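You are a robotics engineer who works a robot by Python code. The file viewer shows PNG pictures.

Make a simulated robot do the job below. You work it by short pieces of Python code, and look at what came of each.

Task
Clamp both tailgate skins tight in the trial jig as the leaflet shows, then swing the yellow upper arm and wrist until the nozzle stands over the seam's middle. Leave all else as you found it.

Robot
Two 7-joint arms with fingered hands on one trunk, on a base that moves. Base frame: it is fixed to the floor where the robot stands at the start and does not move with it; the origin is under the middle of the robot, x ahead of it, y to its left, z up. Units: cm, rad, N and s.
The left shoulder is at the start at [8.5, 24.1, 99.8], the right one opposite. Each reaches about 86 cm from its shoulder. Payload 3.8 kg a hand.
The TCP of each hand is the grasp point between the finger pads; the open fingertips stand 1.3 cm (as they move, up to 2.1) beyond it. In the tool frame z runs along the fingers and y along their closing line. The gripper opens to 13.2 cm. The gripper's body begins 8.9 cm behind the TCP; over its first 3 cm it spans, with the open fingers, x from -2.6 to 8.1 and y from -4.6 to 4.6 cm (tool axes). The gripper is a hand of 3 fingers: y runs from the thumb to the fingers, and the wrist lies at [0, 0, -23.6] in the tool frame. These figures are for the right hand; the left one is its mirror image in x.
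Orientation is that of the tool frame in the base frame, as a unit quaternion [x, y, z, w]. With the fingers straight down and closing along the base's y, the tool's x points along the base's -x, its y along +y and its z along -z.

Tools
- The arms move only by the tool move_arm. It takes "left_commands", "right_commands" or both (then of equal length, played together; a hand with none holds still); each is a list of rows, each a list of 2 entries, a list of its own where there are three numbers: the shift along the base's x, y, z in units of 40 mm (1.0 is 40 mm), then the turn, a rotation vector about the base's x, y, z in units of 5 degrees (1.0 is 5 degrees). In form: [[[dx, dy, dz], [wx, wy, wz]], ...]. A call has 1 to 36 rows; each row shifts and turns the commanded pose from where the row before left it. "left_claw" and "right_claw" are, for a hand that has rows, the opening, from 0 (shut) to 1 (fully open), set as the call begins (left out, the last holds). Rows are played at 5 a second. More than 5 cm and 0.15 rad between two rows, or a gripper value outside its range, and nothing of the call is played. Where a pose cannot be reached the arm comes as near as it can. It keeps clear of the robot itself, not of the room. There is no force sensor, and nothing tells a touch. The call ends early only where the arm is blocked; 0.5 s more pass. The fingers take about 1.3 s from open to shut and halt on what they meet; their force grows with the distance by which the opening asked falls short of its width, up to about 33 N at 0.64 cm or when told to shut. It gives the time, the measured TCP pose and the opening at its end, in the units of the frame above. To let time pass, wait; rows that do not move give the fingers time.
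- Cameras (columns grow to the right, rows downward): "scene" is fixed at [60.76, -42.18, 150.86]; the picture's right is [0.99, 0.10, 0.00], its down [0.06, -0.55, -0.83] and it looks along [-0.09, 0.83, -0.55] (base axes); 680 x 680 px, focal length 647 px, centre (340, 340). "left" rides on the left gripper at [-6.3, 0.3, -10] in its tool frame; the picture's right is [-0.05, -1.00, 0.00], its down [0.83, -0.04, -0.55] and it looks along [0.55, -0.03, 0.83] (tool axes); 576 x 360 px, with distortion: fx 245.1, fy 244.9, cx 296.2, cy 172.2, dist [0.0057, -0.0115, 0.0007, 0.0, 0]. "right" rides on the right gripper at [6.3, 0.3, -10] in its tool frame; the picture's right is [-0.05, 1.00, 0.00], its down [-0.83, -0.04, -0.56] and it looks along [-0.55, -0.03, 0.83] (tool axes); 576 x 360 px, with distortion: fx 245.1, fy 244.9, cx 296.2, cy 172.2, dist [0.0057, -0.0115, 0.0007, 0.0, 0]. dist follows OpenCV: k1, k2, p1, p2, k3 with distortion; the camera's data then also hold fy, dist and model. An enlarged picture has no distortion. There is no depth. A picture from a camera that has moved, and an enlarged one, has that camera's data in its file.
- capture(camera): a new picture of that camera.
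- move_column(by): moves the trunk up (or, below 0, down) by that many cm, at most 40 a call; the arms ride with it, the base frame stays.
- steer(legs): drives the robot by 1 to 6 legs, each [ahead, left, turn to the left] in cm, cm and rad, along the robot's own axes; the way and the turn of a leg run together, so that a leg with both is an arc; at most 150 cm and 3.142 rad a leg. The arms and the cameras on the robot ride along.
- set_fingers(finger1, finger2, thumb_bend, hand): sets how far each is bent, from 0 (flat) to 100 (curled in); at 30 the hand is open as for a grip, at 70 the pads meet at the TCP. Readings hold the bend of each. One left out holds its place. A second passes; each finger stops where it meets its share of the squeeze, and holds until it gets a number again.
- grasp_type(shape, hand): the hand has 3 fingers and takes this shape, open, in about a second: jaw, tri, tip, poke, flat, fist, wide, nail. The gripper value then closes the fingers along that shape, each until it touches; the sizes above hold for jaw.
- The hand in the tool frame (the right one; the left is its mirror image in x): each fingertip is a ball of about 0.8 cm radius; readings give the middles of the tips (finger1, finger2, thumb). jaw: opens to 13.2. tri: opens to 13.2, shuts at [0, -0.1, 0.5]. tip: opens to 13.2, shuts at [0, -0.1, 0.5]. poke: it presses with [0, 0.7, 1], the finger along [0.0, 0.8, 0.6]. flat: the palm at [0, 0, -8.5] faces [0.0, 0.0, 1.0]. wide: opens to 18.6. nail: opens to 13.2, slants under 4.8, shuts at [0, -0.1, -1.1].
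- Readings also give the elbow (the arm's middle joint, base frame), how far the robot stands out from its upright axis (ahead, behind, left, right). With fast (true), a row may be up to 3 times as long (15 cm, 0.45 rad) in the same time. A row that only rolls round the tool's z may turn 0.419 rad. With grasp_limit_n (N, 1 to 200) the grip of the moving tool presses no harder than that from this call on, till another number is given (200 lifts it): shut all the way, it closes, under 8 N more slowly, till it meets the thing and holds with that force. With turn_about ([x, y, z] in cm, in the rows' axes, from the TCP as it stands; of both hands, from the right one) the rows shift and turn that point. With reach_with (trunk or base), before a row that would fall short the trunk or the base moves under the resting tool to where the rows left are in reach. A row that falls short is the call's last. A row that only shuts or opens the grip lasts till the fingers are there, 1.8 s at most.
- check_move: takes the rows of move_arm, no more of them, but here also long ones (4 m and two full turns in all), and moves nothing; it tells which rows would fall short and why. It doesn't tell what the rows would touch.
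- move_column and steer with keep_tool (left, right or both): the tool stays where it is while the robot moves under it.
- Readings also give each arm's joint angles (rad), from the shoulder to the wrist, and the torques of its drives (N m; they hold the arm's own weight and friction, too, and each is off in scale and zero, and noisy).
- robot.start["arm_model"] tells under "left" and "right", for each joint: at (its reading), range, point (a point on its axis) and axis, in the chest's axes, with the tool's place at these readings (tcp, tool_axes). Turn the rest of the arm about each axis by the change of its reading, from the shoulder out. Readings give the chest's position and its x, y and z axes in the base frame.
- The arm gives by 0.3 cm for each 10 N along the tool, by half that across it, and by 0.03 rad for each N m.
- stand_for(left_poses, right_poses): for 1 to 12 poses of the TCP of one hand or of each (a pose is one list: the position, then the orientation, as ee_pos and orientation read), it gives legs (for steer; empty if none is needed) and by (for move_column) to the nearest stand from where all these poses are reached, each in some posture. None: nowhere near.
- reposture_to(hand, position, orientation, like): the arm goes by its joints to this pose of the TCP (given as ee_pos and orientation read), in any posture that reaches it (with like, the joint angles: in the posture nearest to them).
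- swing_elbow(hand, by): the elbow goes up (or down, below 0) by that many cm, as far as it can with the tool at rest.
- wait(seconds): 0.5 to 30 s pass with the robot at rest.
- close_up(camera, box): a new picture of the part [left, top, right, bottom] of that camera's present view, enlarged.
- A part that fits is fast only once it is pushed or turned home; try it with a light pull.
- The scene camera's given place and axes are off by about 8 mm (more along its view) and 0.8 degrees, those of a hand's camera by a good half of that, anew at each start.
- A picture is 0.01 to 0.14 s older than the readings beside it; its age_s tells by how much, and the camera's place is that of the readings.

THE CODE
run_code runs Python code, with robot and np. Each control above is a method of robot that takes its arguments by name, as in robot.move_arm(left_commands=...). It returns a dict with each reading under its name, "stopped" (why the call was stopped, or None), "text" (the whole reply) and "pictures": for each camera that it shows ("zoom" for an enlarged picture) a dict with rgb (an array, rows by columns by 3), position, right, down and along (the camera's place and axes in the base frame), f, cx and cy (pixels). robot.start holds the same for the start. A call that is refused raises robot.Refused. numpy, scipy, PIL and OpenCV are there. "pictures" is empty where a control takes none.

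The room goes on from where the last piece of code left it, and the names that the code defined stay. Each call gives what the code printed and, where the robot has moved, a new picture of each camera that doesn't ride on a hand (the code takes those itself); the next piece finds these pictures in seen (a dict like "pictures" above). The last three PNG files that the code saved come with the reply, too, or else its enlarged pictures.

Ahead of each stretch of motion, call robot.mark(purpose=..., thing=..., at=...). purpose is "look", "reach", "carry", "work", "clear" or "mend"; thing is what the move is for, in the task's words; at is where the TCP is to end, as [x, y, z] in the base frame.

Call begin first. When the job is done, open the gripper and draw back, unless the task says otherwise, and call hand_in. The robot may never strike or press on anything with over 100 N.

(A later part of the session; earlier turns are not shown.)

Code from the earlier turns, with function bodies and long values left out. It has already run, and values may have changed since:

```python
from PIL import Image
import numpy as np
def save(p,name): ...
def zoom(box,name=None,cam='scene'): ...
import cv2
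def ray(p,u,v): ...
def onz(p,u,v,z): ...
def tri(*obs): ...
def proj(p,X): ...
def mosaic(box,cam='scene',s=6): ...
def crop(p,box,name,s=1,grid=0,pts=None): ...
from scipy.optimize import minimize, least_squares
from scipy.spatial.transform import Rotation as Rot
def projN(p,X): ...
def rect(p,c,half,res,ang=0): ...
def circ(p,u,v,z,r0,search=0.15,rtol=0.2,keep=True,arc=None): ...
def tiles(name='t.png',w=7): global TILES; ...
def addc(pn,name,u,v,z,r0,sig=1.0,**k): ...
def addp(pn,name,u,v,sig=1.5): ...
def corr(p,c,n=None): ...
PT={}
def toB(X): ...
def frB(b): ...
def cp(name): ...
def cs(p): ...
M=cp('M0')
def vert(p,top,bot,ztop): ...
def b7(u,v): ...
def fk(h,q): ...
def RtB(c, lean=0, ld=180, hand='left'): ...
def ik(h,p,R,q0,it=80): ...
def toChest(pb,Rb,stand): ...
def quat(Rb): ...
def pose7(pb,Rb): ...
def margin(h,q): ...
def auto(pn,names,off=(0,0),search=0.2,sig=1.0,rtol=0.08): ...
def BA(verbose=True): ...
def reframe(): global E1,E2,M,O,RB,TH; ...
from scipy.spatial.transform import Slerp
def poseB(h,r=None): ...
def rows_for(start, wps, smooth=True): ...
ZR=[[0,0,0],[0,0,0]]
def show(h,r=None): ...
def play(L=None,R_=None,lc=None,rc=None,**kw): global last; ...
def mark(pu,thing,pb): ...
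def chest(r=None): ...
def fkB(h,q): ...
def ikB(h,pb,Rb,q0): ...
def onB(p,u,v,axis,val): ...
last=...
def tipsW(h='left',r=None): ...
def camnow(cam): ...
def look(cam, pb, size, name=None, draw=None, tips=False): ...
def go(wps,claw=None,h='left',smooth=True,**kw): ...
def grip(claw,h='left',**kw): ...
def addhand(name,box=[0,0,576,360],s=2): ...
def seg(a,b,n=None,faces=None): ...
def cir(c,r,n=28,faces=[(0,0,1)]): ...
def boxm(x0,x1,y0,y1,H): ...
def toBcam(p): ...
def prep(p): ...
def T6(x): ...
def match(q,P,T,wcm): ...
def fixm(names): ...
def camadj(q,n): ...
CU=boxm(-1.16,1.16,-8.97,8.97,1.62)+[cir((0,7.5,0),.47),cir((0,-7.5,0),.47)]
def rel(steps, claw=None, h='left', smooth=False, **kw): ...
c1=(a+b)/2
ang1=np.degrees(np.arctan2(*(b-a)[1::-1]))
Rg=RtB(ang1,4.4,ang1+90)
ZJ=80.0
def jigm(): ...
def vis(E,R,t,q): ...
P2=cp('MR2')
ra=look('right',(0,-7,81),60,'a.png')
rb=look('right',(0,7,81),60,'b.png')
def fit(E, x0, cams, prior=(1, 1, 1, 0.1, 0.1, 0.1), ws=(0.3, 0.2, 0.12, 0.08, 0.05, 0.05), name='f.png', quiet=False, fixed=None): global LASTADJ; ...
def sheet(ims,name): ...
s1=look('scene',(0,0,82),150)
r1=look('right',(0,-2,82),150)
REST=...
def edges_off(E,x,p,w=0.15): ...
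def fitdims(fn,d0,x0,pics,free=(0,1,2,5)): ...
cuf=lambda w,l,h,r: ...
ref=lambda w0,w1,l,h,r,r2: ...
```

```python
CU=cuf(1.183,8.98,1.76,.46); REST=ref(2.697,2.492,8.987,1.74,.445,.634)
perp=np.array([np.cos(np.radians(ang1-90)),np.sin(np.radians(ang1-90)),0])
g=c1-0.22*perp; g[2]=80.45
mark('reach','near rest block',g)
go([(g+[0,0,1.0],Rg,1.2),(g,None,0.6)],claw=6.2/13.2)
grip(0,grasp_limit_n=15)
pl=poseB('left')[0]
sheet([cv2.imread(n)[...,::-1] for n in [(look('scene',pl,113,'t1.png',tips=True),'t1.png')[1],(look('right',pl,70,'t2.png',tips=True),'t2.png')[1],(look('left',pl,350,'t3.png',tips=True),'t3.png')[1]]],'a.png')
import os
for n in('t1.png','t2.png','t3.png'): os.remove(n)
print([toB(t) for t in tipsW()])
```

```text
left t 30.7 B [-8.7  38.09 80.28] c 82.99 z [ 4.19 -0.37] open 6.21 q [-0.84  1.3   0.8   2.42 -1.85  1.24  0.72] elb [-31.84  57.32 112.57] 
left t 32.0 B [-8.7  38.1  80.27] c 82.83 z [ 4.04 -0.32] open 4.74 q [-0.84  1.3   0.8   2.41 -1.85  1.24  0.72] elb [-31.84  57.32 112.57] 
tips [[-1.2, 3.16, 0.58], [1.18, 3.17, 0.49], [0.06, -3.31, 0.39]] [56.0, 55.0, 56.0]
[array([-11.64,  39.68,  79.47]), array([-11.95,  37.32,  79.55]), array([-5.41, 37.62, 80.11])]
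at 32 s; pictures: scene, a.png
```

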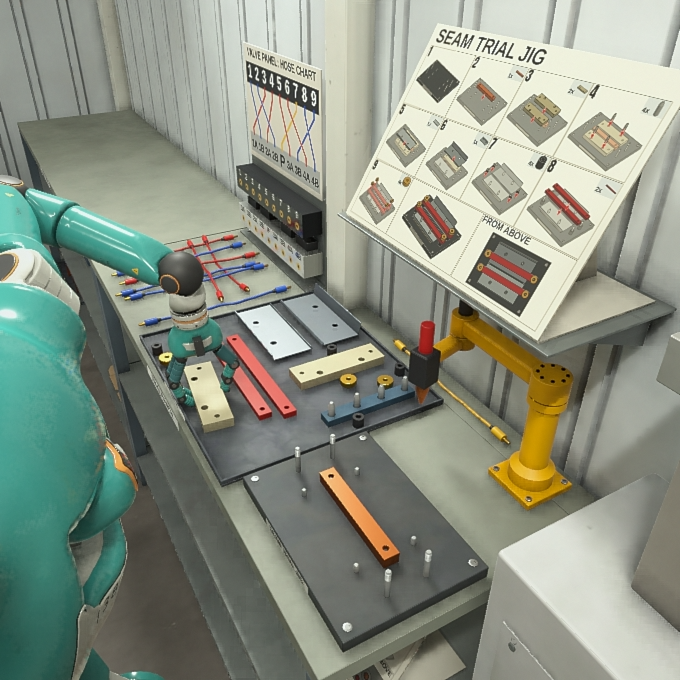

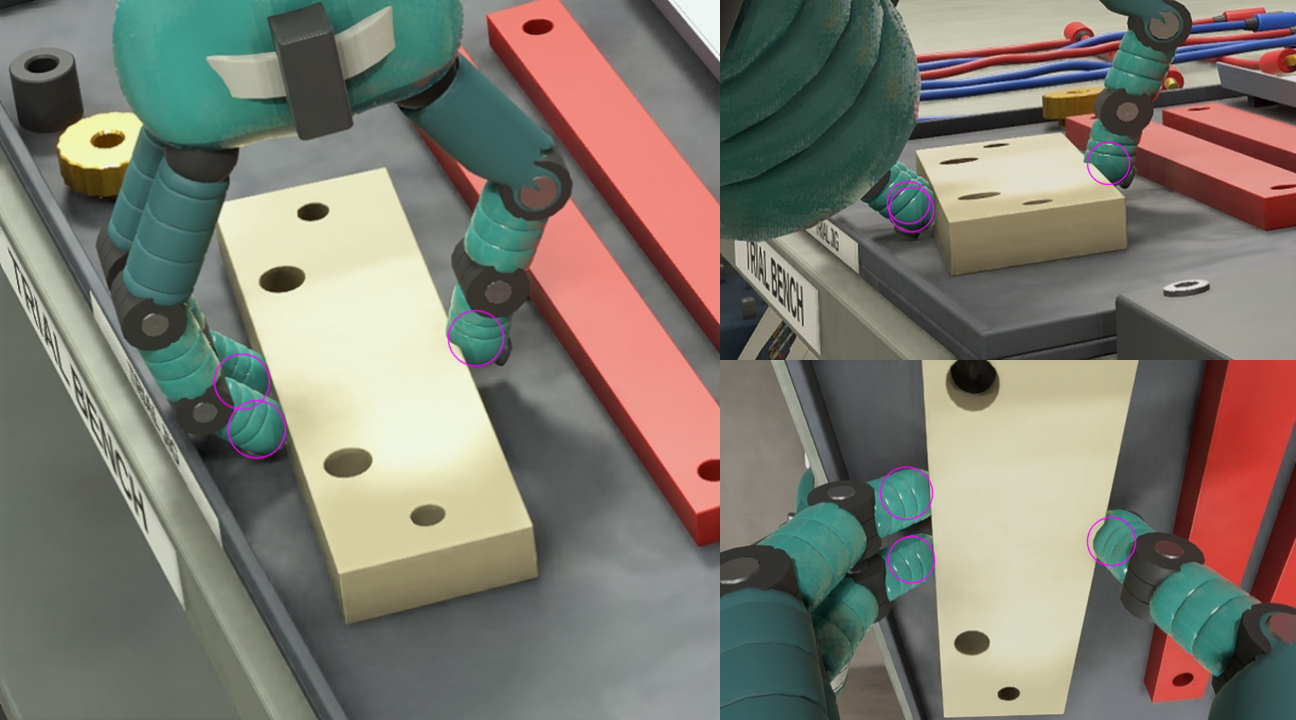

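```python
def views(pb,ss=130,rs=140,left=True):
    v=[(look('scene',pb,ss),'s'),(look('right',pb,rs),'r')]
    if left: v.append((camnow('left'),'l'))
    return v
def tcp_for(xnow,xgoal):
    p,R=poseB('left'); Rn,tn=T6(xnow); Rg_,tg=T6(xgoal); D=Rg_@Rn.T
    return tg+D@(p-tn),D@R
def goal(bottom,H,rv):
    R=Rot.from_rotvec(np.radians(rv)); return np.r_[np.array(bottom)+R.apply([0,0,H]),R.as_rotvec()]
xn=fit(REST,[*c1,0,0,np.radians(ang1-90)],views(c1),name=None)
xg=goal((-4.5,0,81.7),1.74,[0,-7.5,0]); pt,Rt=tcp_for(xn,xg); print(pt)
p0=poseB('left')[0]
mark('carry','near rest block',pt-[0,0,1.1])
go([(p0+[0,0,1.5],None,0.8),((-7.5,36,87.7),None,2.2),((pt[0],4,87.7),Rt,3.5),((pt[0],pt[1],86.5),None,2.2),(pt,None,1.3)])
x=fit(REST,xg,views((-4.5,-1,82)),ws=(0.5,0.3,0.2,0.12,0.08,0.05))
R,t=T6(x); print('bottom holes',R@[0,7.5,-1.74]+t,R@[0,-7.5,-1.74]+t)
```

```text
pos [-8.424, 38.07, 80.28] rot deg [ 0.03 -0.15 -7.36] rcam [-0.02  0.01  0.03] [-0.01 -0.06 -0.03] lcam [-0.1  -0.05 -0.04] [ 0.03  0.05 -0.08] n 831 inl 0.91
[-5.   -0.01 83.38]
left t 34.5 B [-6.48 28.43 87.97] c 84.33 z [ 5.57 -0.31] open 4.75 q [-1.15  1.66  1.33  2.51 -1.63  1.22  1.13] elb [-21.81  54.15 120.58] 
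pos [-4.423, 0.25, 83.186] rot deg [-1.16 -4.09 -0.55] rcam [-0.02 -0.02  0.01] [ 0.03 -0.01 -0.04] lcam [-0.1   0.03 -0.03] [ 0.18 -0.08  0.01] n 695 inl 0.64
bottom holes [-4.22  7.71 81.3 ] [-4.38 -7.28 81.6 ]
at 34 s; pictures: scene, f.png
```

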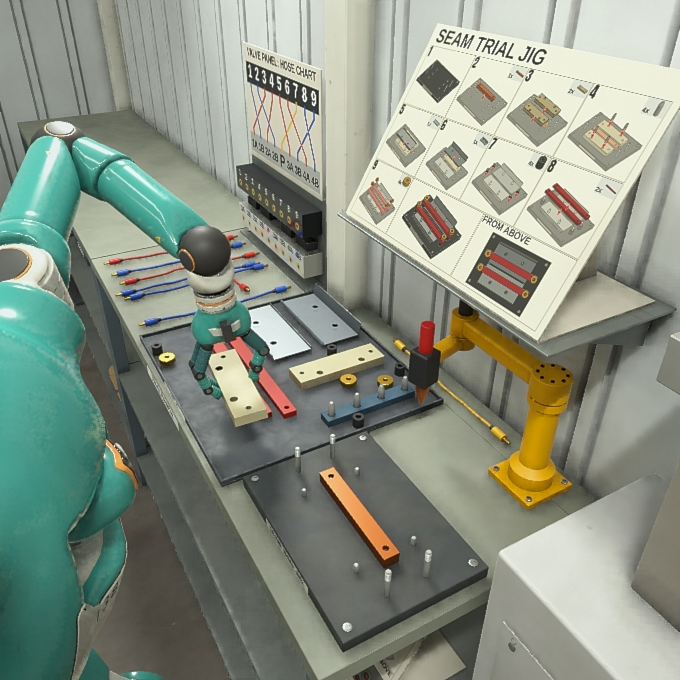

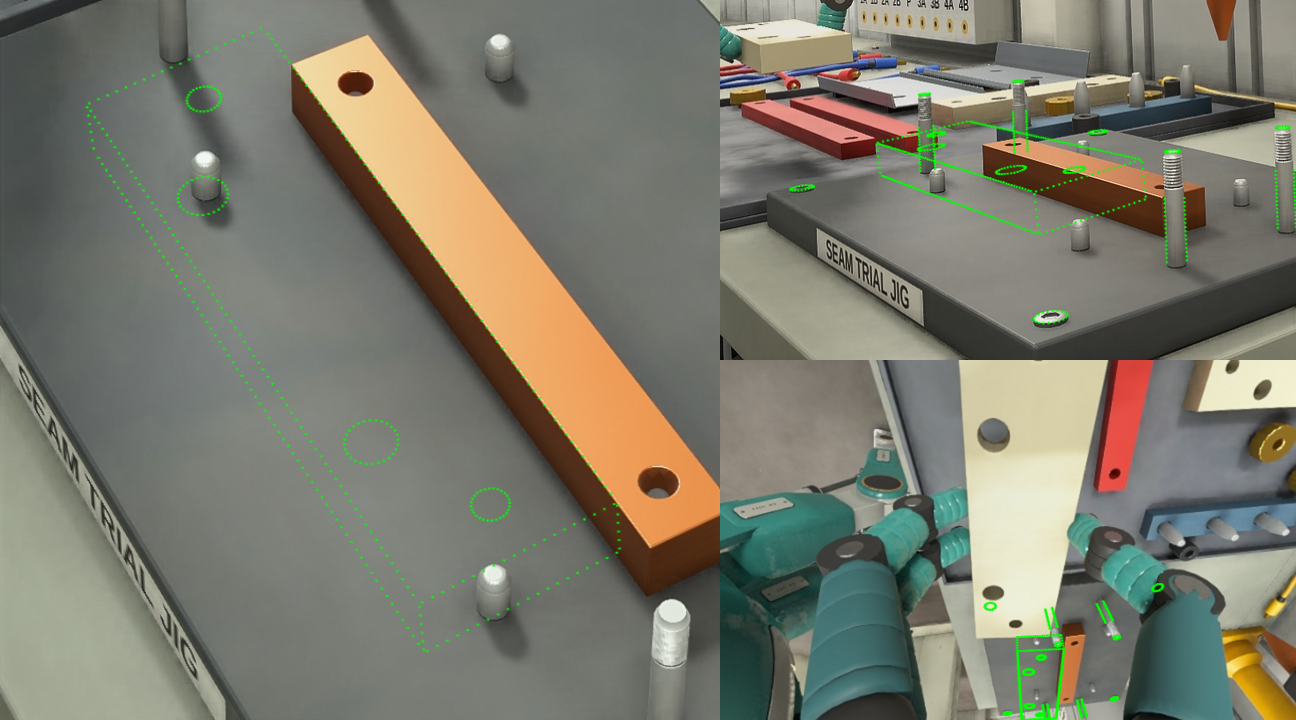

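```python
print(last['text'][:300]); print([ (k,last[k]) for k in last if k not in robot.start])
mark('carry','near rest block',pt-[0,0,1.1])
last=robot.swing_elbow(hand='left',by=-17); show('left'); print(last['text'][-400:])
W=[((-1.5,20,87.7),None,3),((-3,8,87.7),Rt,3.5),((pt[0],pt[1],86.5),None,2.2),(pt,None,1.3)]
print(robot.check_move(left_commands=rows_for(poseB('left'),W))['text'])
```

```text
t: 34.5
left_ee_pos: [36.85, 40.36, 87.97]
left_orientation: [0.86, -0.509, 0.023, -0.043]
left_opening: 4.75
left_shape: jaw
left_bend: [56.0, 56.0, 56.0]
left_fingertips: [[-1.2, 3.16, 0.58], [1.18, 3.17, 0.49], [0.06, -3.31, 0.39]]
left_joint angles: [-1.148, 1.66, 1.333, 2.512, -1.632, 1.223, 1.
[('left hand out of reach, approached as far as the arm can', 'row 9 (row 9: joint 1, 4 at its end (1 is at the shoulder); short by 2.2 cm and 0.017 rad)'), ("left joints allow a turn about the tool's z of", [4.014, -1.745])]
left t 34.9 B [-6.48 28.43 87.96] c 84.33 z [ 5.57 -0.31] open 4.75 q [-1.15  1.66  1.33  2.51 -1.63  1.22  1.13] elb [-21.81  54.15 120.58] 
, 1.014, 0.463, 2.079, 1.918, -1.398, -2.41]
right_joint torques: [3.67, 7.07, 5.7, 2.58, 0.54, 0.57, -0.01]
right_elbow: [36.64, -51.24, 93.83]
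trunk travel left (down, up): [-41.0, 7.1]
robot x, y, heading: [18.74, -2.24, 0.218]
stands out: [48.4, 28.0, 62.9, 59.3]
chest position: [21.42, -1.36, 111.23]
chest axes: [[0.9039, 0.2003, -0.3778], [-0.2164, 0.9763, -0.0001], [0.3689, 0.0819, 0.9259]]
left hand would fall short: row 11, 12, 13, 14, 15, 16 (row 11: joint 1, 2 at its end (1 is at the shoulder); short by 0.9 cm and 0.0 rad; another posture of the arm reaches the last pose; with reach_with the robot looks for a place from which the rows are in reach)
left fingertips at the last pose, as now bent (base frame): [[50.9, 17.2, 82.1], [52.3, 15.2, 82.1], [56.8, 19.8, 83.4]]
at 35 s; pictures: scene
```

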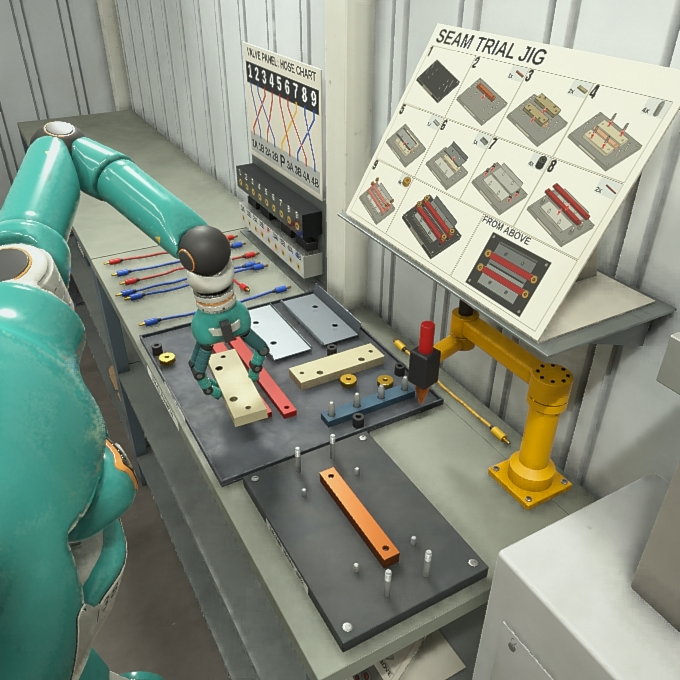

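```python
class Short(Exception): pass
def play(L=None,R_=None,lc=None,rc=None,check=True,**kw):
    global last
    n=max(len(L or []),len(R_ or []))
    if L is not None: L=L+[ZR]*(n-len(L))
    if R_ is not None: R_=R_+[ZR]*(n-len(R_))
    for i in range(0,n,36):
        a={}
        if L is not None: a['left_commands']=L[i:i+36]
        if R_ is not None: a['right_commands']=R_[i:i+36]
        if check and n>3 and 'turn_about' not in kw:
            t=robot.check_move(**a)['text']
            if 'fall short' in t: raise Short(t)
        a.update(kw)
        if L is not None and lc is not None: a['left_claw']=float(lc)
        if R_ is not None and rc is not None: a['right_claw']=float(rc)
        last=robot.move_arm(**a)
        ex=[(k,last[k]) for k in last if k not in robot.start and 'allow a turn' not in k]
        if ex: print('NOTE',ex)
        if last['stopped'] or any('out of reach' in k for k,_ in ex):
            show('left' if L is not None else 'right'); raise Short('stopped')
    if L is not None: show('left')
    if R_ is not None: show('right')
    return last
def elbow(z,h='left'):
    global last
    last=robot.swing_elbow(hand=h,by=float(z-last[h+'_elbow'][2])); show(h)
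go([((-0.5,25,88),None,2.5)])
elbow(104)
go([((-3,8,87.7),Rt,3.5),((pt[0],pt[1],86.5),None,2.2),(pt,None,1.3)])
x=fit(REST,xg,views((-4.5,-1,82)),ws=(0.5,0.3,0.2,0.12,0.08,0.05))
R,t=T6(x); print('bottom holes',R@[0,7.5,-1.74]+t,R@[0,-7.5,-1.74]+t)
```

```text
left t 36.4 B [-0.45 25.17 88.05] c 84.33 z [ 5.57 -0.31] open 4.75 q [-0.85  1.87  1.1   2.31 -1.56  1.23  1.13] elb [-15.86  50.91 119.8 ] 
left t 38.9 B [-0.45 25.18 88.02] c 84.33 z [ 5.57 -0.31] open 4.75 q [ 0.3   1.39  0.25  2.38 -1.7   1.78  1.12] elb [-15.02  51.54 104.17] 
left t 41.9 B [-4.96 -0.24 83.16] c 90.45 z [11.28 -0.07] open 4.75 q [ 1.51  0.92 -1.14  2.29 -1.95  1.74  2.04] elb [  1.46  27.78 104.76] 
pos [-4.869, -0.157, 83.134] rot deg [-0.14 -7.83  0.23] rcam [-0.01 -0.01  0.01] [ 0.04 -0.04 -0.03] lcam [-0.09 -0.01 -0.04] [ 0.04  0.06 -0.04] n 1030 inl 0.92
bottom holes [-4.66  7.34 81.39] [-4.6  -7.66 81.43]
at 42 s; pictures: scene, f.png
```

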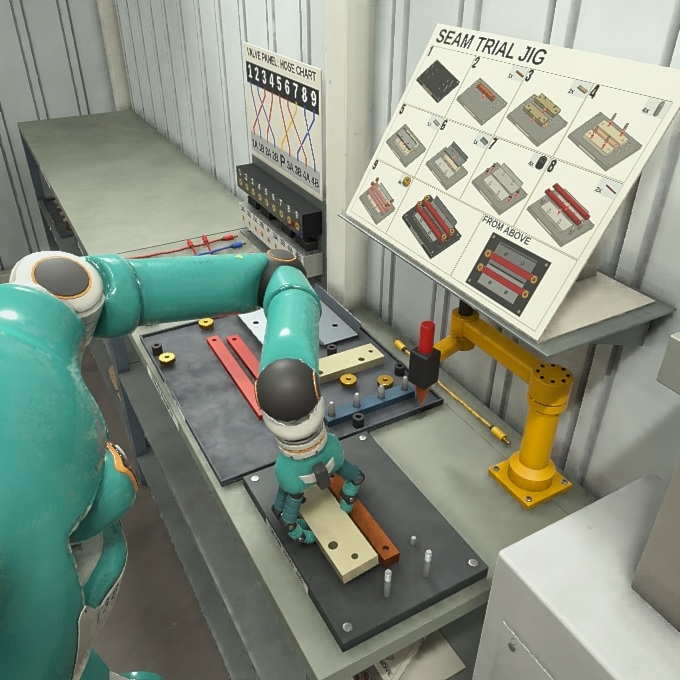

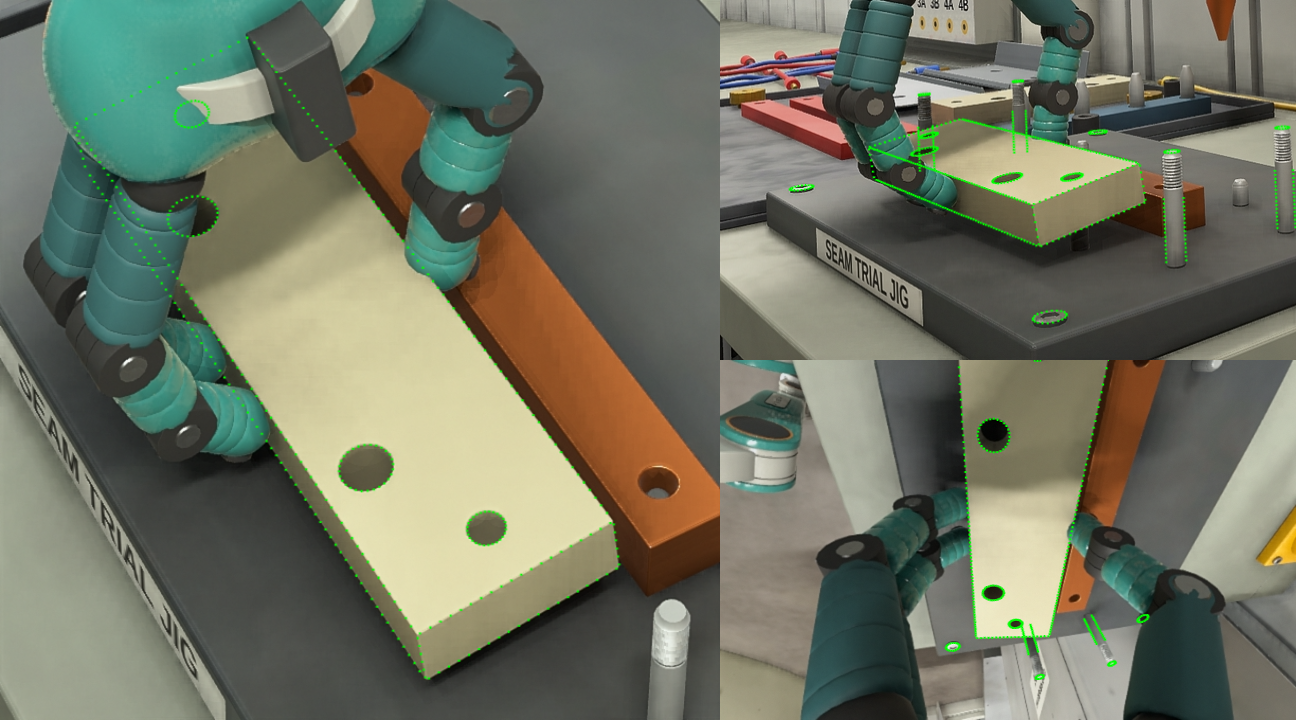

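```python
mark('work','near rest block',poseB('left')[0]+[0.13,0.16,-0.8])
rel([((0.13,0.16,-0.05),(0.14,0,-0.23),0.3),((0,0,-0.75),None,0.25)])
x=fit(REST,x+[0.13,0.16,-0.8,0,0,0],views((-4.5,-1,82)))
R,t=T6(x); print('bottom holes',R@[0,7.5,-1.74]+t,R@[0,-7.5,-1.74]+t)
```

```text
left t 43.0 B [-4.99  0.05 82.52] c 90.37 z [11.32  0.07] open 4.75 q [ 1.49  0.92 -1.15  2.29 -1.97  1.73  2.03] elb [  1.54  28.09 104.47] 
pos [-4.744, 0.075, 82.464] rot deg [-0.12 -7.92  0.07] rcam [-0.06 -0.02  0.02] [ 0.02 -0.05 -0.06] lcam [-0.01  0.13  0.16] [-0.   -0.02 -0.04] n 1042 inl 0.92
bottom holes [-4.51  7.57 80.72] [-4.5  -7.43 80.76]
at 43 s; pictures: scene, f.png
```

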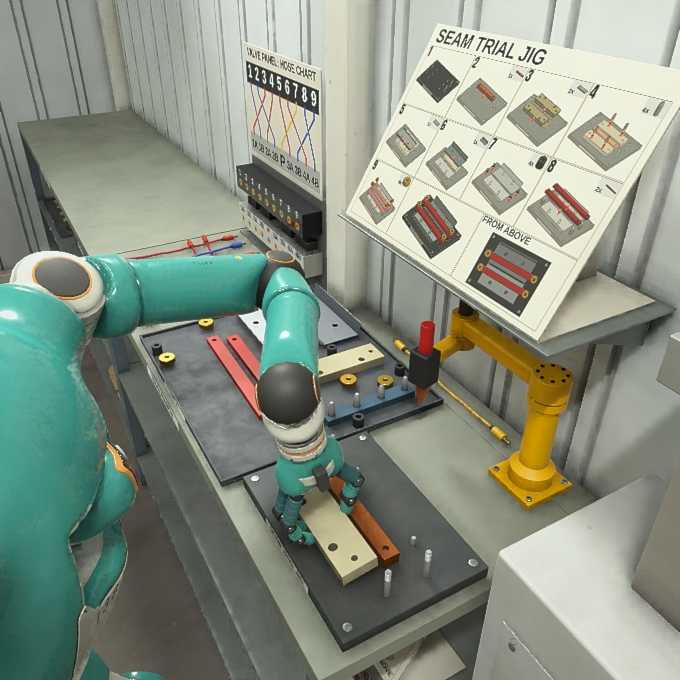

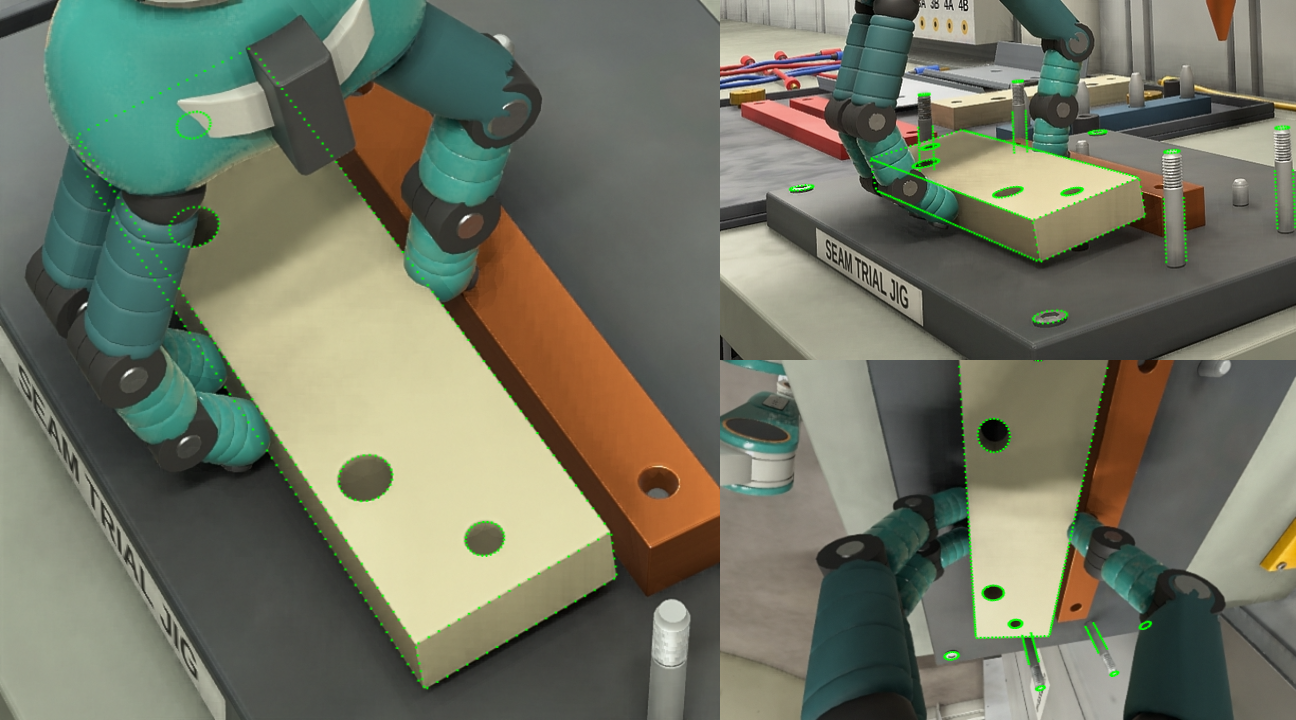

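```python
rel([((0,-0.05,-0.12),None,0.3)])
grip(5.9/13.2)
x=fit(REST,[-4.5,0,81.75,0,0,0],views((-4.5,-1,82)),ws=(0.5,0.3,0.2,0.12,0.08,0.05))
```

```text
left t 43.3 B [-4.97  0.05 82.49] c 90.45 z [11.53 -0.07] open 4.76 q [ 1.49  0.92 -1.15  2.29 -1.97  1.73  2.03] elb [  1.54  28.09 104.47] 
left t 44.6 B [-4.84  0.03 82.37] c 90.38 z [11.12  0.22] open 5.91 q [ 1.49  0.92 -1.15  2.28 -1.97  1.73  2.03] elb [  1.62  27.9  104.29] 
tips [[-1.15, 3.69, 0.47], [1.24, 3.66, 0.56], [0.0, -3.94, 0.31]] [53.0, 53.0, 51.0]
pos [-4.547, 0.042, 81.773] rot deg [ 0.05  0.01 -0.02] rcam [-0.05 -0.04  0.  ] [ 0.05 -0.04 -0.04] lcam [-0.12  0.03  0.  ] [ 0.05 -0.04 -0.09] n 1164 inl 0.93
at 45 s; pictures: scene, f.png
```

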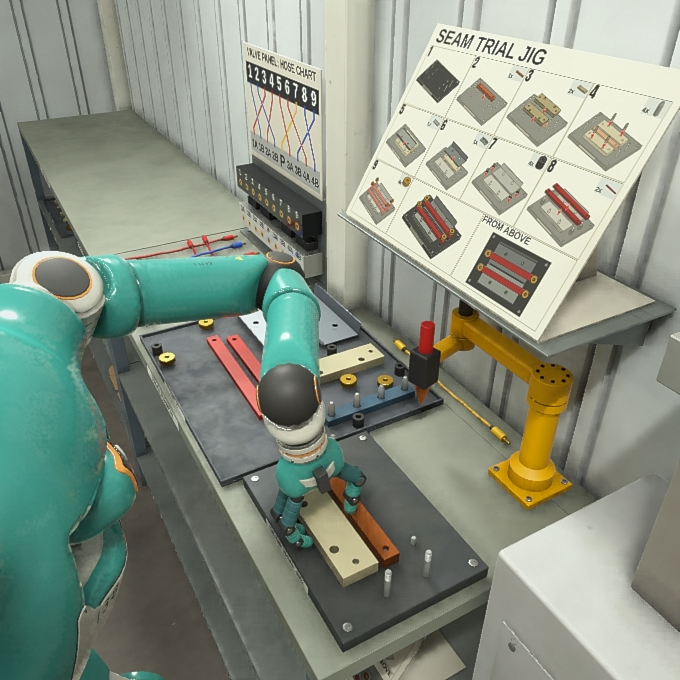

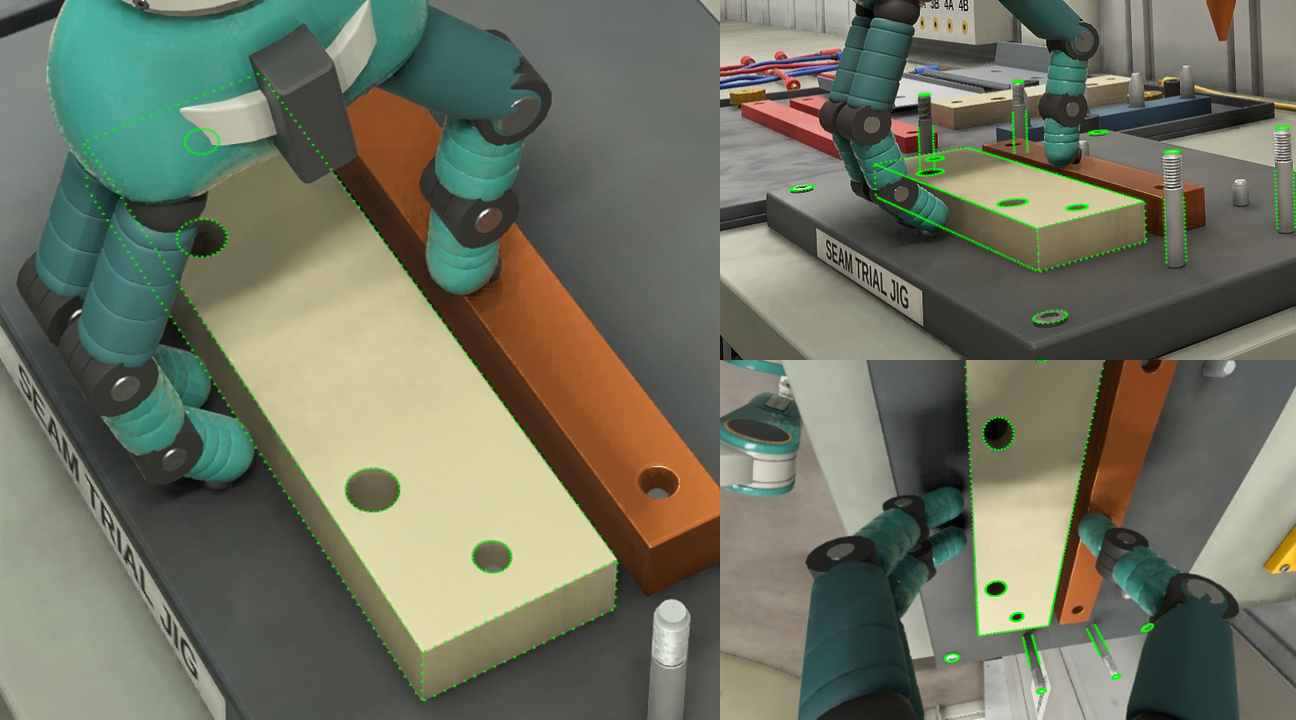

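```python
XREST1=x.copy()
a,b=toB(PT['b2sn']),toB(PT['b2sf']); c2=(a+b)/2; print(c2)
Rg=RtB(0,6.2,-90); g=np.array([13.45,c2[1]-0.1+0.05,80.33])
p0=poseB('left')[0]
mark('reach','far rest block',g)
go([(p0+[-0.2,0,2],None,1.0),((-3,4,88),None,2.5),((1,24,88),RtB(25,4,-90),3.5,0.14),((8,g[1],84),Rg,3,0.14),((g[0],g[1],83),None,2)],claw=6.1/13.2)
def tipviews(name='a.png',ss=113,rs=70,ls=350,pb=None):
    pl=poseB('left')[0] if pb is None else pb; ims=[]
    for cam,s in(('scene',ss),('right',rs),('left',ls)):
        look(cam,pl,s,'/tmp/tt.png',tips=True); ims.append(np.array(Image.open('/tmp/tt.png')))
    sheet(ims,name); print('tipsB',[toB(t) for t in tipsW()])
tipviews(rs=200)
xn=fit(REST,[*c2,0,0,np.radians(90)],views(c2),name=None)
```

```text
[16.23 34.85 80.28]
left t 50.0 B [13.3  34.71 82.95] c -0.07 z [-0.09  6.26] open 6.09 q [ 1.15  1.73 -1.04  1.73 -1.52  1.31 -0.84] elb [-10.    48.27 115.66] 
tipsB [array([14.5 , 38.58, 82.87]), array([12.15, 38.62, 82.9 ]), array([13.34, 30.82, 82.11])]
pos [16.247, 34.893, 80.247] rot deg [ 0.02 -0.1  89.95] rcam [0.01 0.   0.03] [ 0.01  0.01 -0.02] lcam [-0.04 -0.    0.02] [-0.    0.   -0.05] n 1138 inl 0.80
at 50 s; pictures: scene, tt.png, a.png
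```

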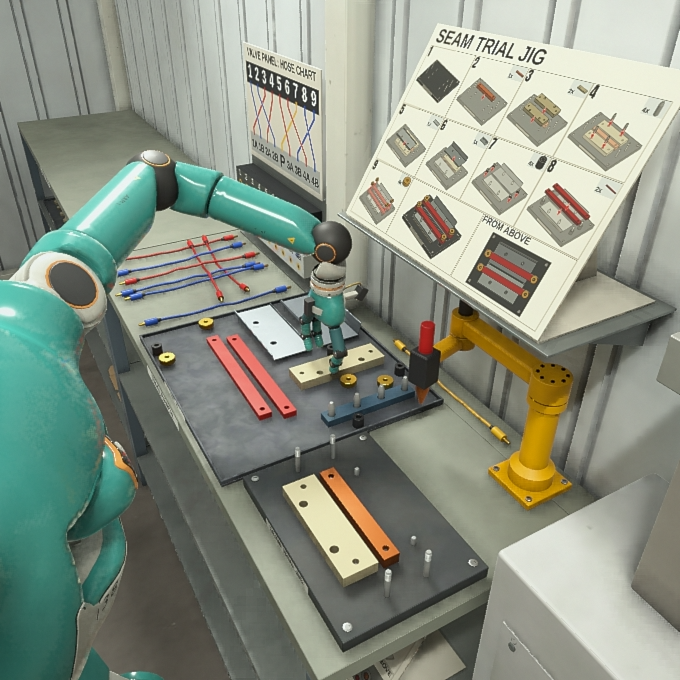

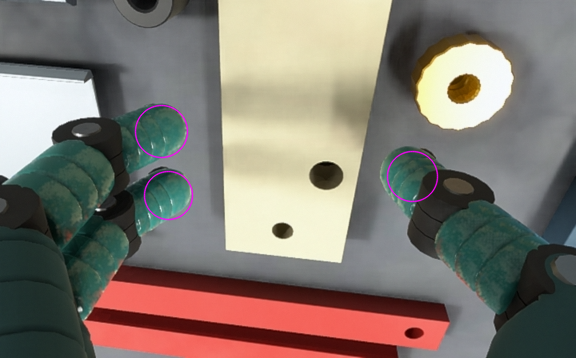

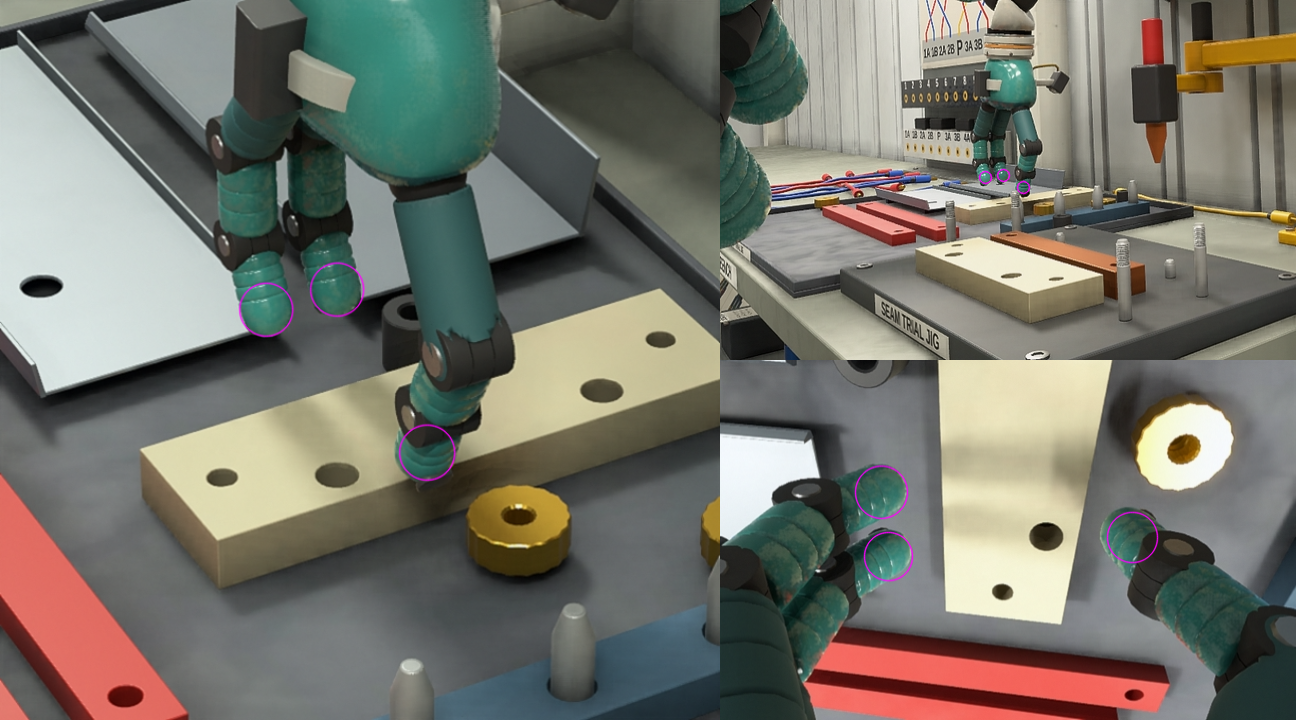

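```python
rel([((0.2,0.1,-1.4),None,1.0),((0,0,-1.25),None,0.6)])
grip(0,grasp_limit_n=24)
tipviews(rs=96)
xn=fit(REST,[*c2,0,0,np.radians(90)],views(c2),name=None)
xg=np.r_[0,0,0,0,0,0.]; Rr=Rot.from_rotvec(np.radians([0,8,0]))*Rot.from_euler('z',180,degrees=True)
xg=np.r_[np.array([4.5,0,81.75])+Rr.apply([0,0,1.74]),Rr.as_rotvec()]
pt,Rt=tcp_for(xn,xg); print(pt)
p0,R0_=poseB('left')
Rmid=Slerp([0,1],Rot.from_matrix([R0_,Rt]))([0.1,0.75]).as_matrix()
W=[(p0+[0,0,1.2],None,0.6),(p0+[-0.5,0,2.7],None,1.0),((5,33,84.5),None,2.5),((2,27,88),Rmid[0],3),((2,10,88),Rmid[1],3),((pt[0],pt[1]+1,88),Rt,2.5),((pt[0],pt[1],86),None,2),(pt,None,1.2)]
print(robot.check_move(left_commands=rows_for(poseB('left'),W))['text'],len(rows_for(poseB('left'),W)))
```

```text
left t 51.4 B [13.61 34.92 80.29] c -0.07 z [-0.09  6.26] open 6.09 q [ 1.12  1.69 -1.06  1.7  -1.56  1.27 -0.84] elb [ -9.59  48.04 114.7 ] 
left t 52.5 B [13.6  34.9  80.25] c -0.07 z [-0.09  6.26] open 4.77 q [ 1.11  1.69 -1.06  1.7  -1.56  1.26 -0.84] elb [ -9.59  48.04 114.7 ] 
tips [[-1.18, 3.06, 0.48], [1.23, 3.11, 0.44], [-0.06, -3.18, 0.4]] [56.0, 56.0, 55.0]
tipsB [array([14.78, 38.  , 80.11]), array([12.37, 38.04, 80.15]), array([13.66, 31.79, 79.5 ])]
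pos [16.283, 35.056, 80.228] rot deg [-0.1   0.05 89.43] rcam [0.01 0.01 0.04] [ 0.    0.03 -0.03] lcam [-0.06 -0.07  0.02] [-0.03  0.03 -0.09] n 1029 inl 0.82
[ 4.92 -2.68 83.47]
every row is in reach
left fingertips at the last pose, as now bent (base frame): [[60.6, 20.4, 83.7], [62.0, 18.4, 83.7], [66.3, 22.9, 82.3]] 33
at 52 s; pictures: scene, tt.png, a.png
```

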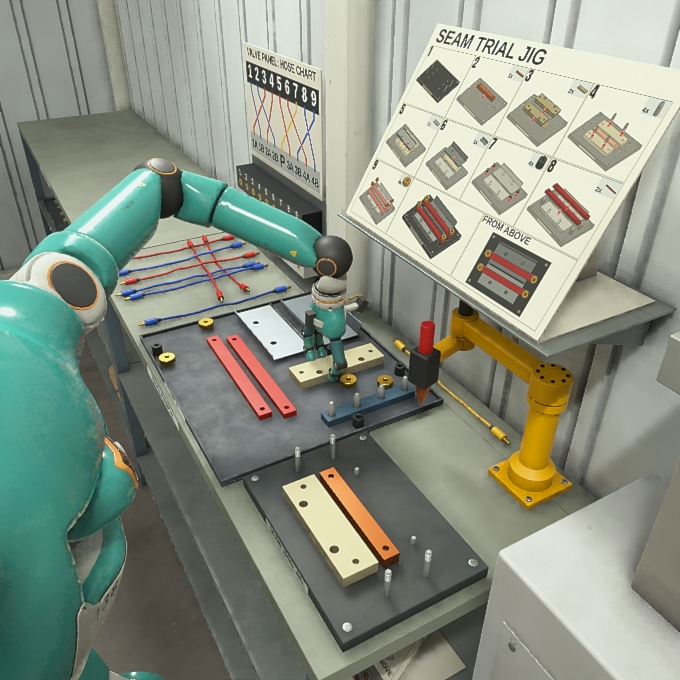

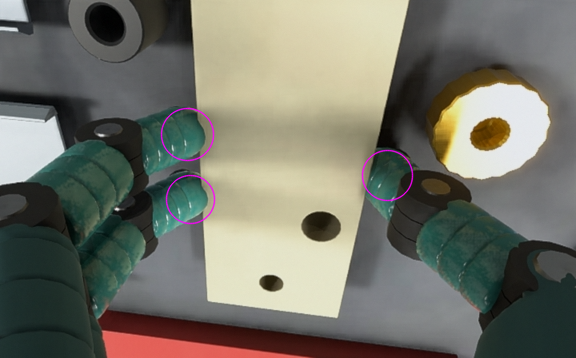

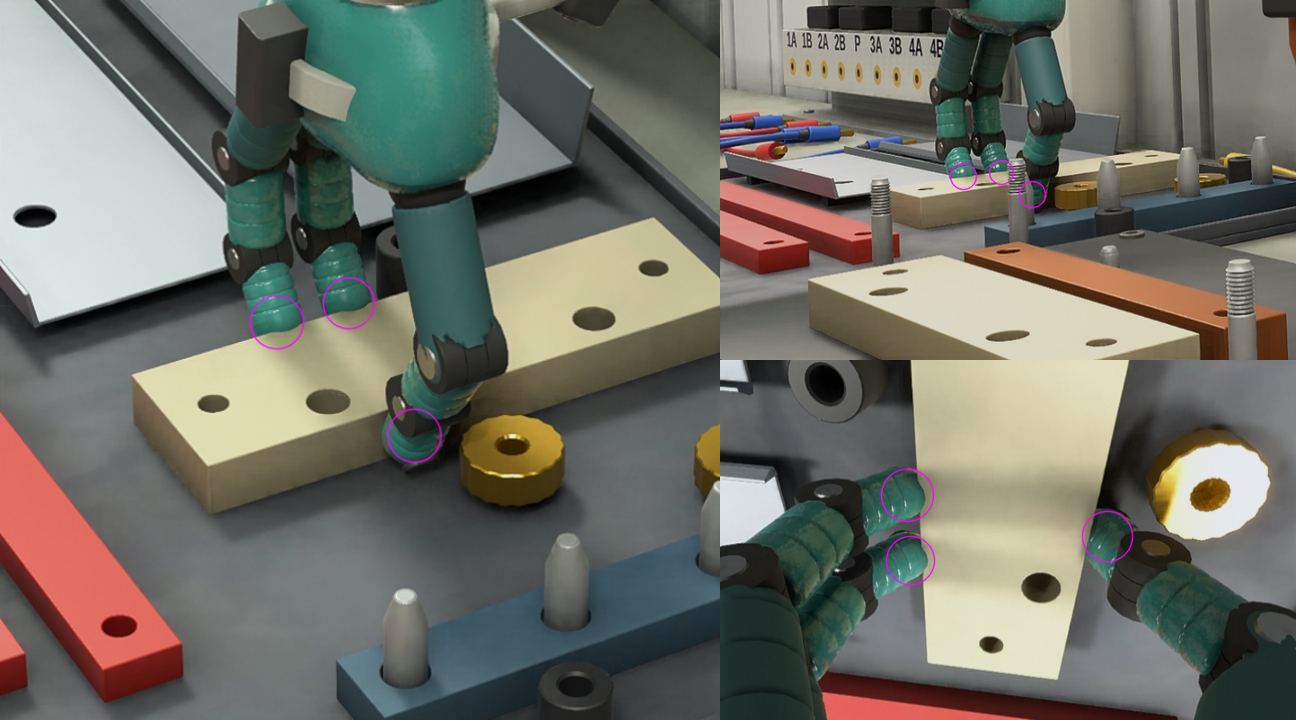

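```python
Rflat=Rot.from_rotvec(np.radians([0,-8,0])).as_matrix()@Rt
Rmid=Slerp([0,1],Rot.from_matrix([R0_,Rflat]))([0.1,0.75]).as_matrix()
W=[(p0+[0,0,1.2],None,0.6),(p0+[-0.5,0,2.7],None,1.0),((5,33,84.5),None,2.5),((2,27,88),Rmid[0],3),((2,10,88),Rmid[1],3),((4.4,pt[1]+0.3,88),Rflat,2.5),((4.6,pt[1],85.3),None,1.5),(pt+[0,0,0.1],Rt,0.8,0.05)]
mark('carry','far rest block',pt-[0,0,1.1])
go(W)
x=fit(REST,xg,views((4.5,-1,82)),ws=(0.6,0.4,0.3,0.2,0.12,0.08,0.05))
R,t=T6(x); print('bottom holes',R@[0,7.5,-1.74]+t,R@[0,-7.5,-1.74]+t, 'normal',np.degrees(R[:,2]))
```

```text
left t 59.8 B [ 5.04 -2.66 83.52] c 90.44 z [-14.09   0.1 ] open 4.71 q [ 1.56  0.88 -1.07  1.55 -1.5   1.65  1.39] elb [  1.64  25.77 106.11] 
pos [4.901, -0.013, 83.394] rot deg [ 12.84   3.33 179.84] rcam [-0.05 -0.04  0.02] [ 0.02 -0.07 -0.04] lcam [ 0.07  0.02 -0.09] [ 0.06 -0.03 -0.02] n 905 inl 0.91
bottom holes [ 4.72 -7.57 81.95] [ 4.59  7.42 81.4 ] normal [ 8.13  2.13 56.68]
at 60 s; pictures: scene, f.png
```

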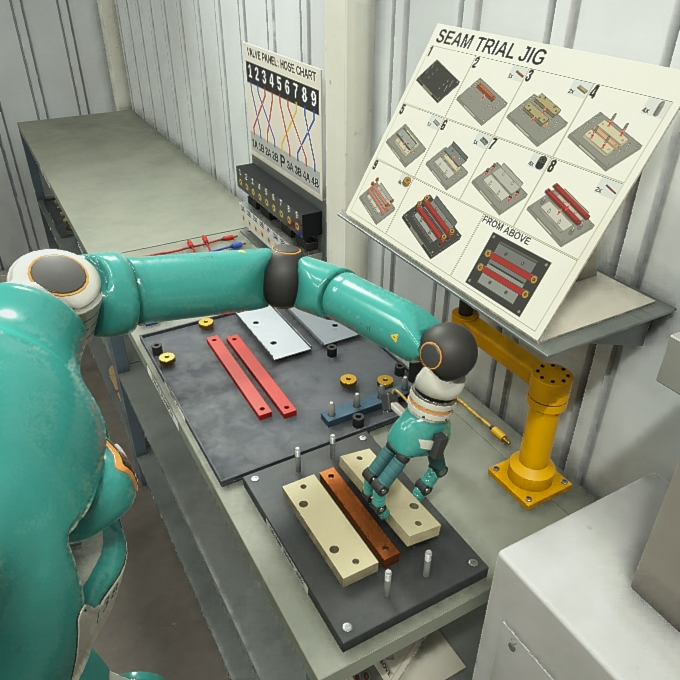

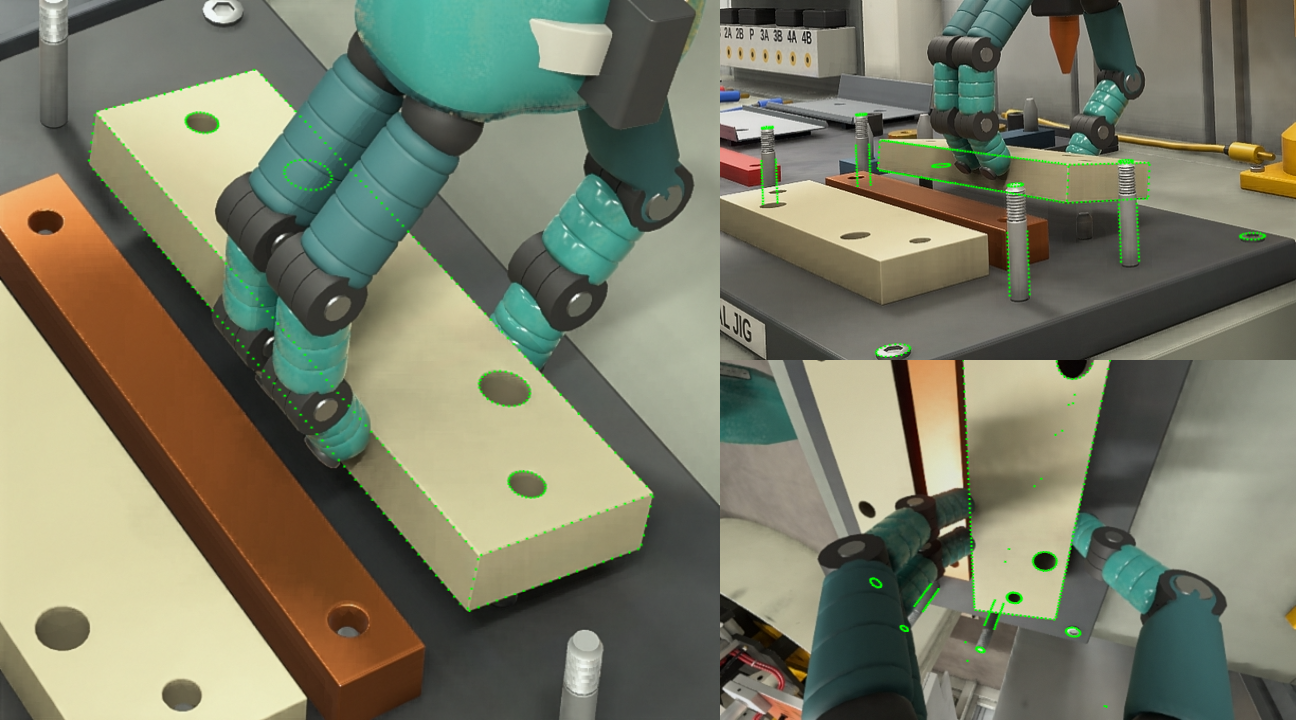

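```python
def delta(xnow,xgoal):
    p,R=poseB('left'); Rn,tn=T6(xnow); Rg_,tg=T6(xgoal); D=Rg_@Rn.T
    return tg+D@(p-tn)-p, np.degrees(Rot.from_matrix(D).as_rotvec())
xg=np.r_[np.array([4.5,0,81.45])+Rr.apply([0,0,1.74]),Rr.as_rotvec()]
d,w=delta(x,xg); print(d,w)
mark('work','far rest block',poseB('left')[0]+d-[0,0,0.8])
rel([(d,w,0.3,0.025),((0,0,-0.8),None,0.25)])
x=fit(REST,xg+[0,0,-0.8,0,0,0],views((4.5,-1,82)))
R,t=T6(x); print('bottom holes',R@[0,7.5,-1.74]+t,R@[0,-7.5,-1.74]+t, 'normal',np.degrees(R[:,2]))
```

```text
[-0.18  0.01 -0.32] [ 2.09 -0.17 -0.47]
left t 61.3 B [ 4.76 -2.67 82.45] c 89.81 z [-13.88   1.94] open 4.75 q [ 1.56  0.86 -1.1   1.54 -1.52  1.66  1.39] elb [  2.07  25.3  105.55] 
pos [4.709, 0.059, 82.362] rot deg [ 12.45   0.44 179.52] rcam [-0.03 -0.04  0.04] [ 0.01 -0.02 -0.03] lcam [-0.05  0.01  0.03] [ 0.03  0.01 -0.04] n 974 inl 0.89
bottom holes [ 4.47 -7.45 80.68] [ 4.47  7.55 80.6 ] normal [ 7.91  0.28 56.75]
at 61 s; pictures: scene, f.png
```

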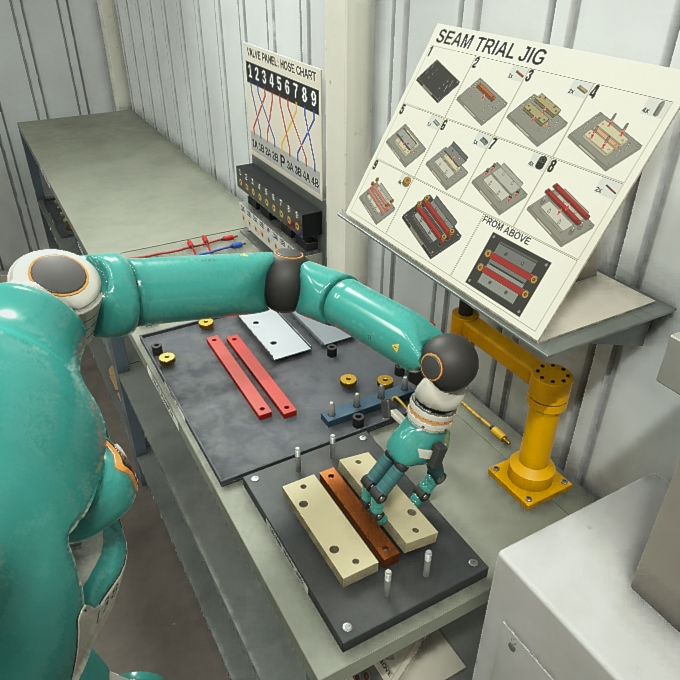

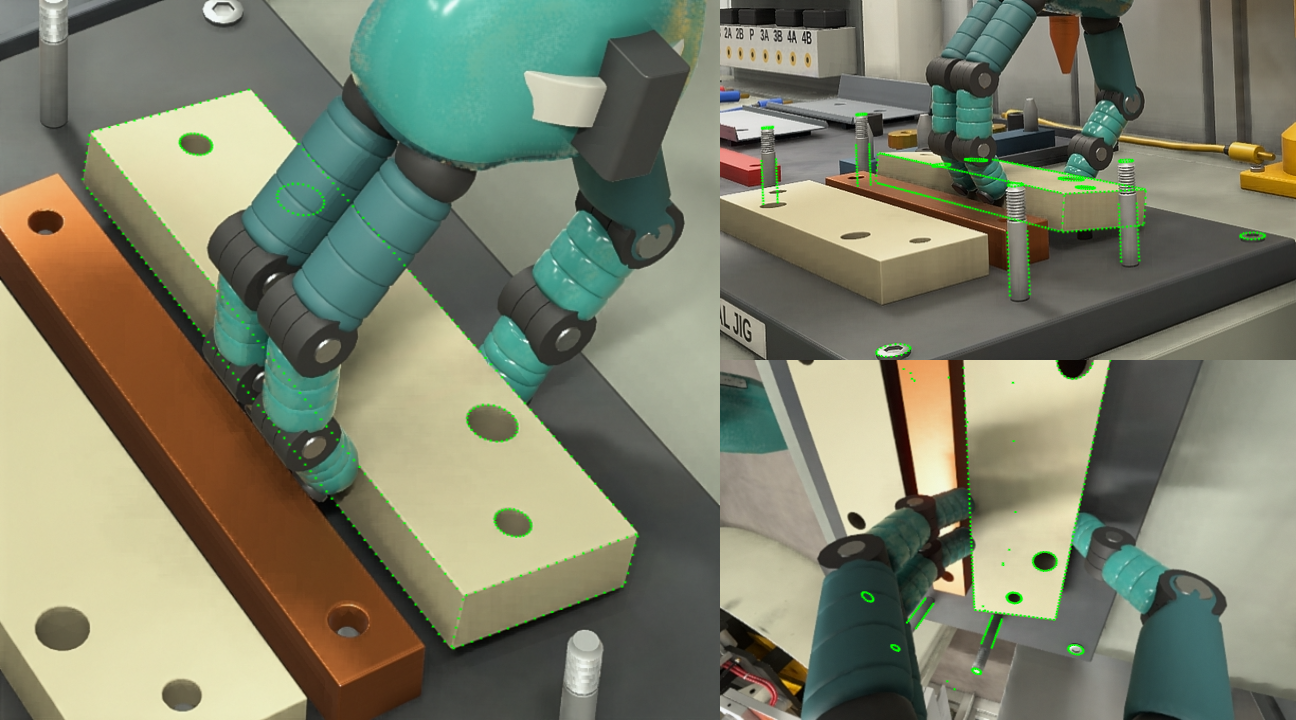

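```python
grip(5.9/13.2)
x=fit(REST,[4.5,0,81.75,0,0,np.pi],views((4.5,-1,82)),ws=(0.5,0.3,0.2,0.12,0.08,0.05))
R,t=T6(x); print('normal',np.degrees(R[:,2]))
```

```text
left t 62.5 B [ 4.75 -2.67 82.45] c 89.79 z [-13.83   2.09] open 5.83 q [ 1.56  0.86 -1.1   1.54 -1.52  1.66  1.39] elb [  2.07  25.3  105.55] 
tips [[-1.24, 3.64, 0.53], [1.16, 3.7, 0.44], [0.02, -3.75, 0.4]] [53.0, 53.0, 52.0]
pos [4.529, 0.044, 81.762] rot deg [ -0.1   -0.04 179.97] rcam [-0.04 -0.04  0.03] [-0.   -0.03 -0.03] lcam [-0.06 -0.    0.03] [ 0.02  0.   -0.04] n 1047 inl 0.92
normal [-0.06 -0.03 57.3 ]
at 63 s; pictures: scene, f.png
```

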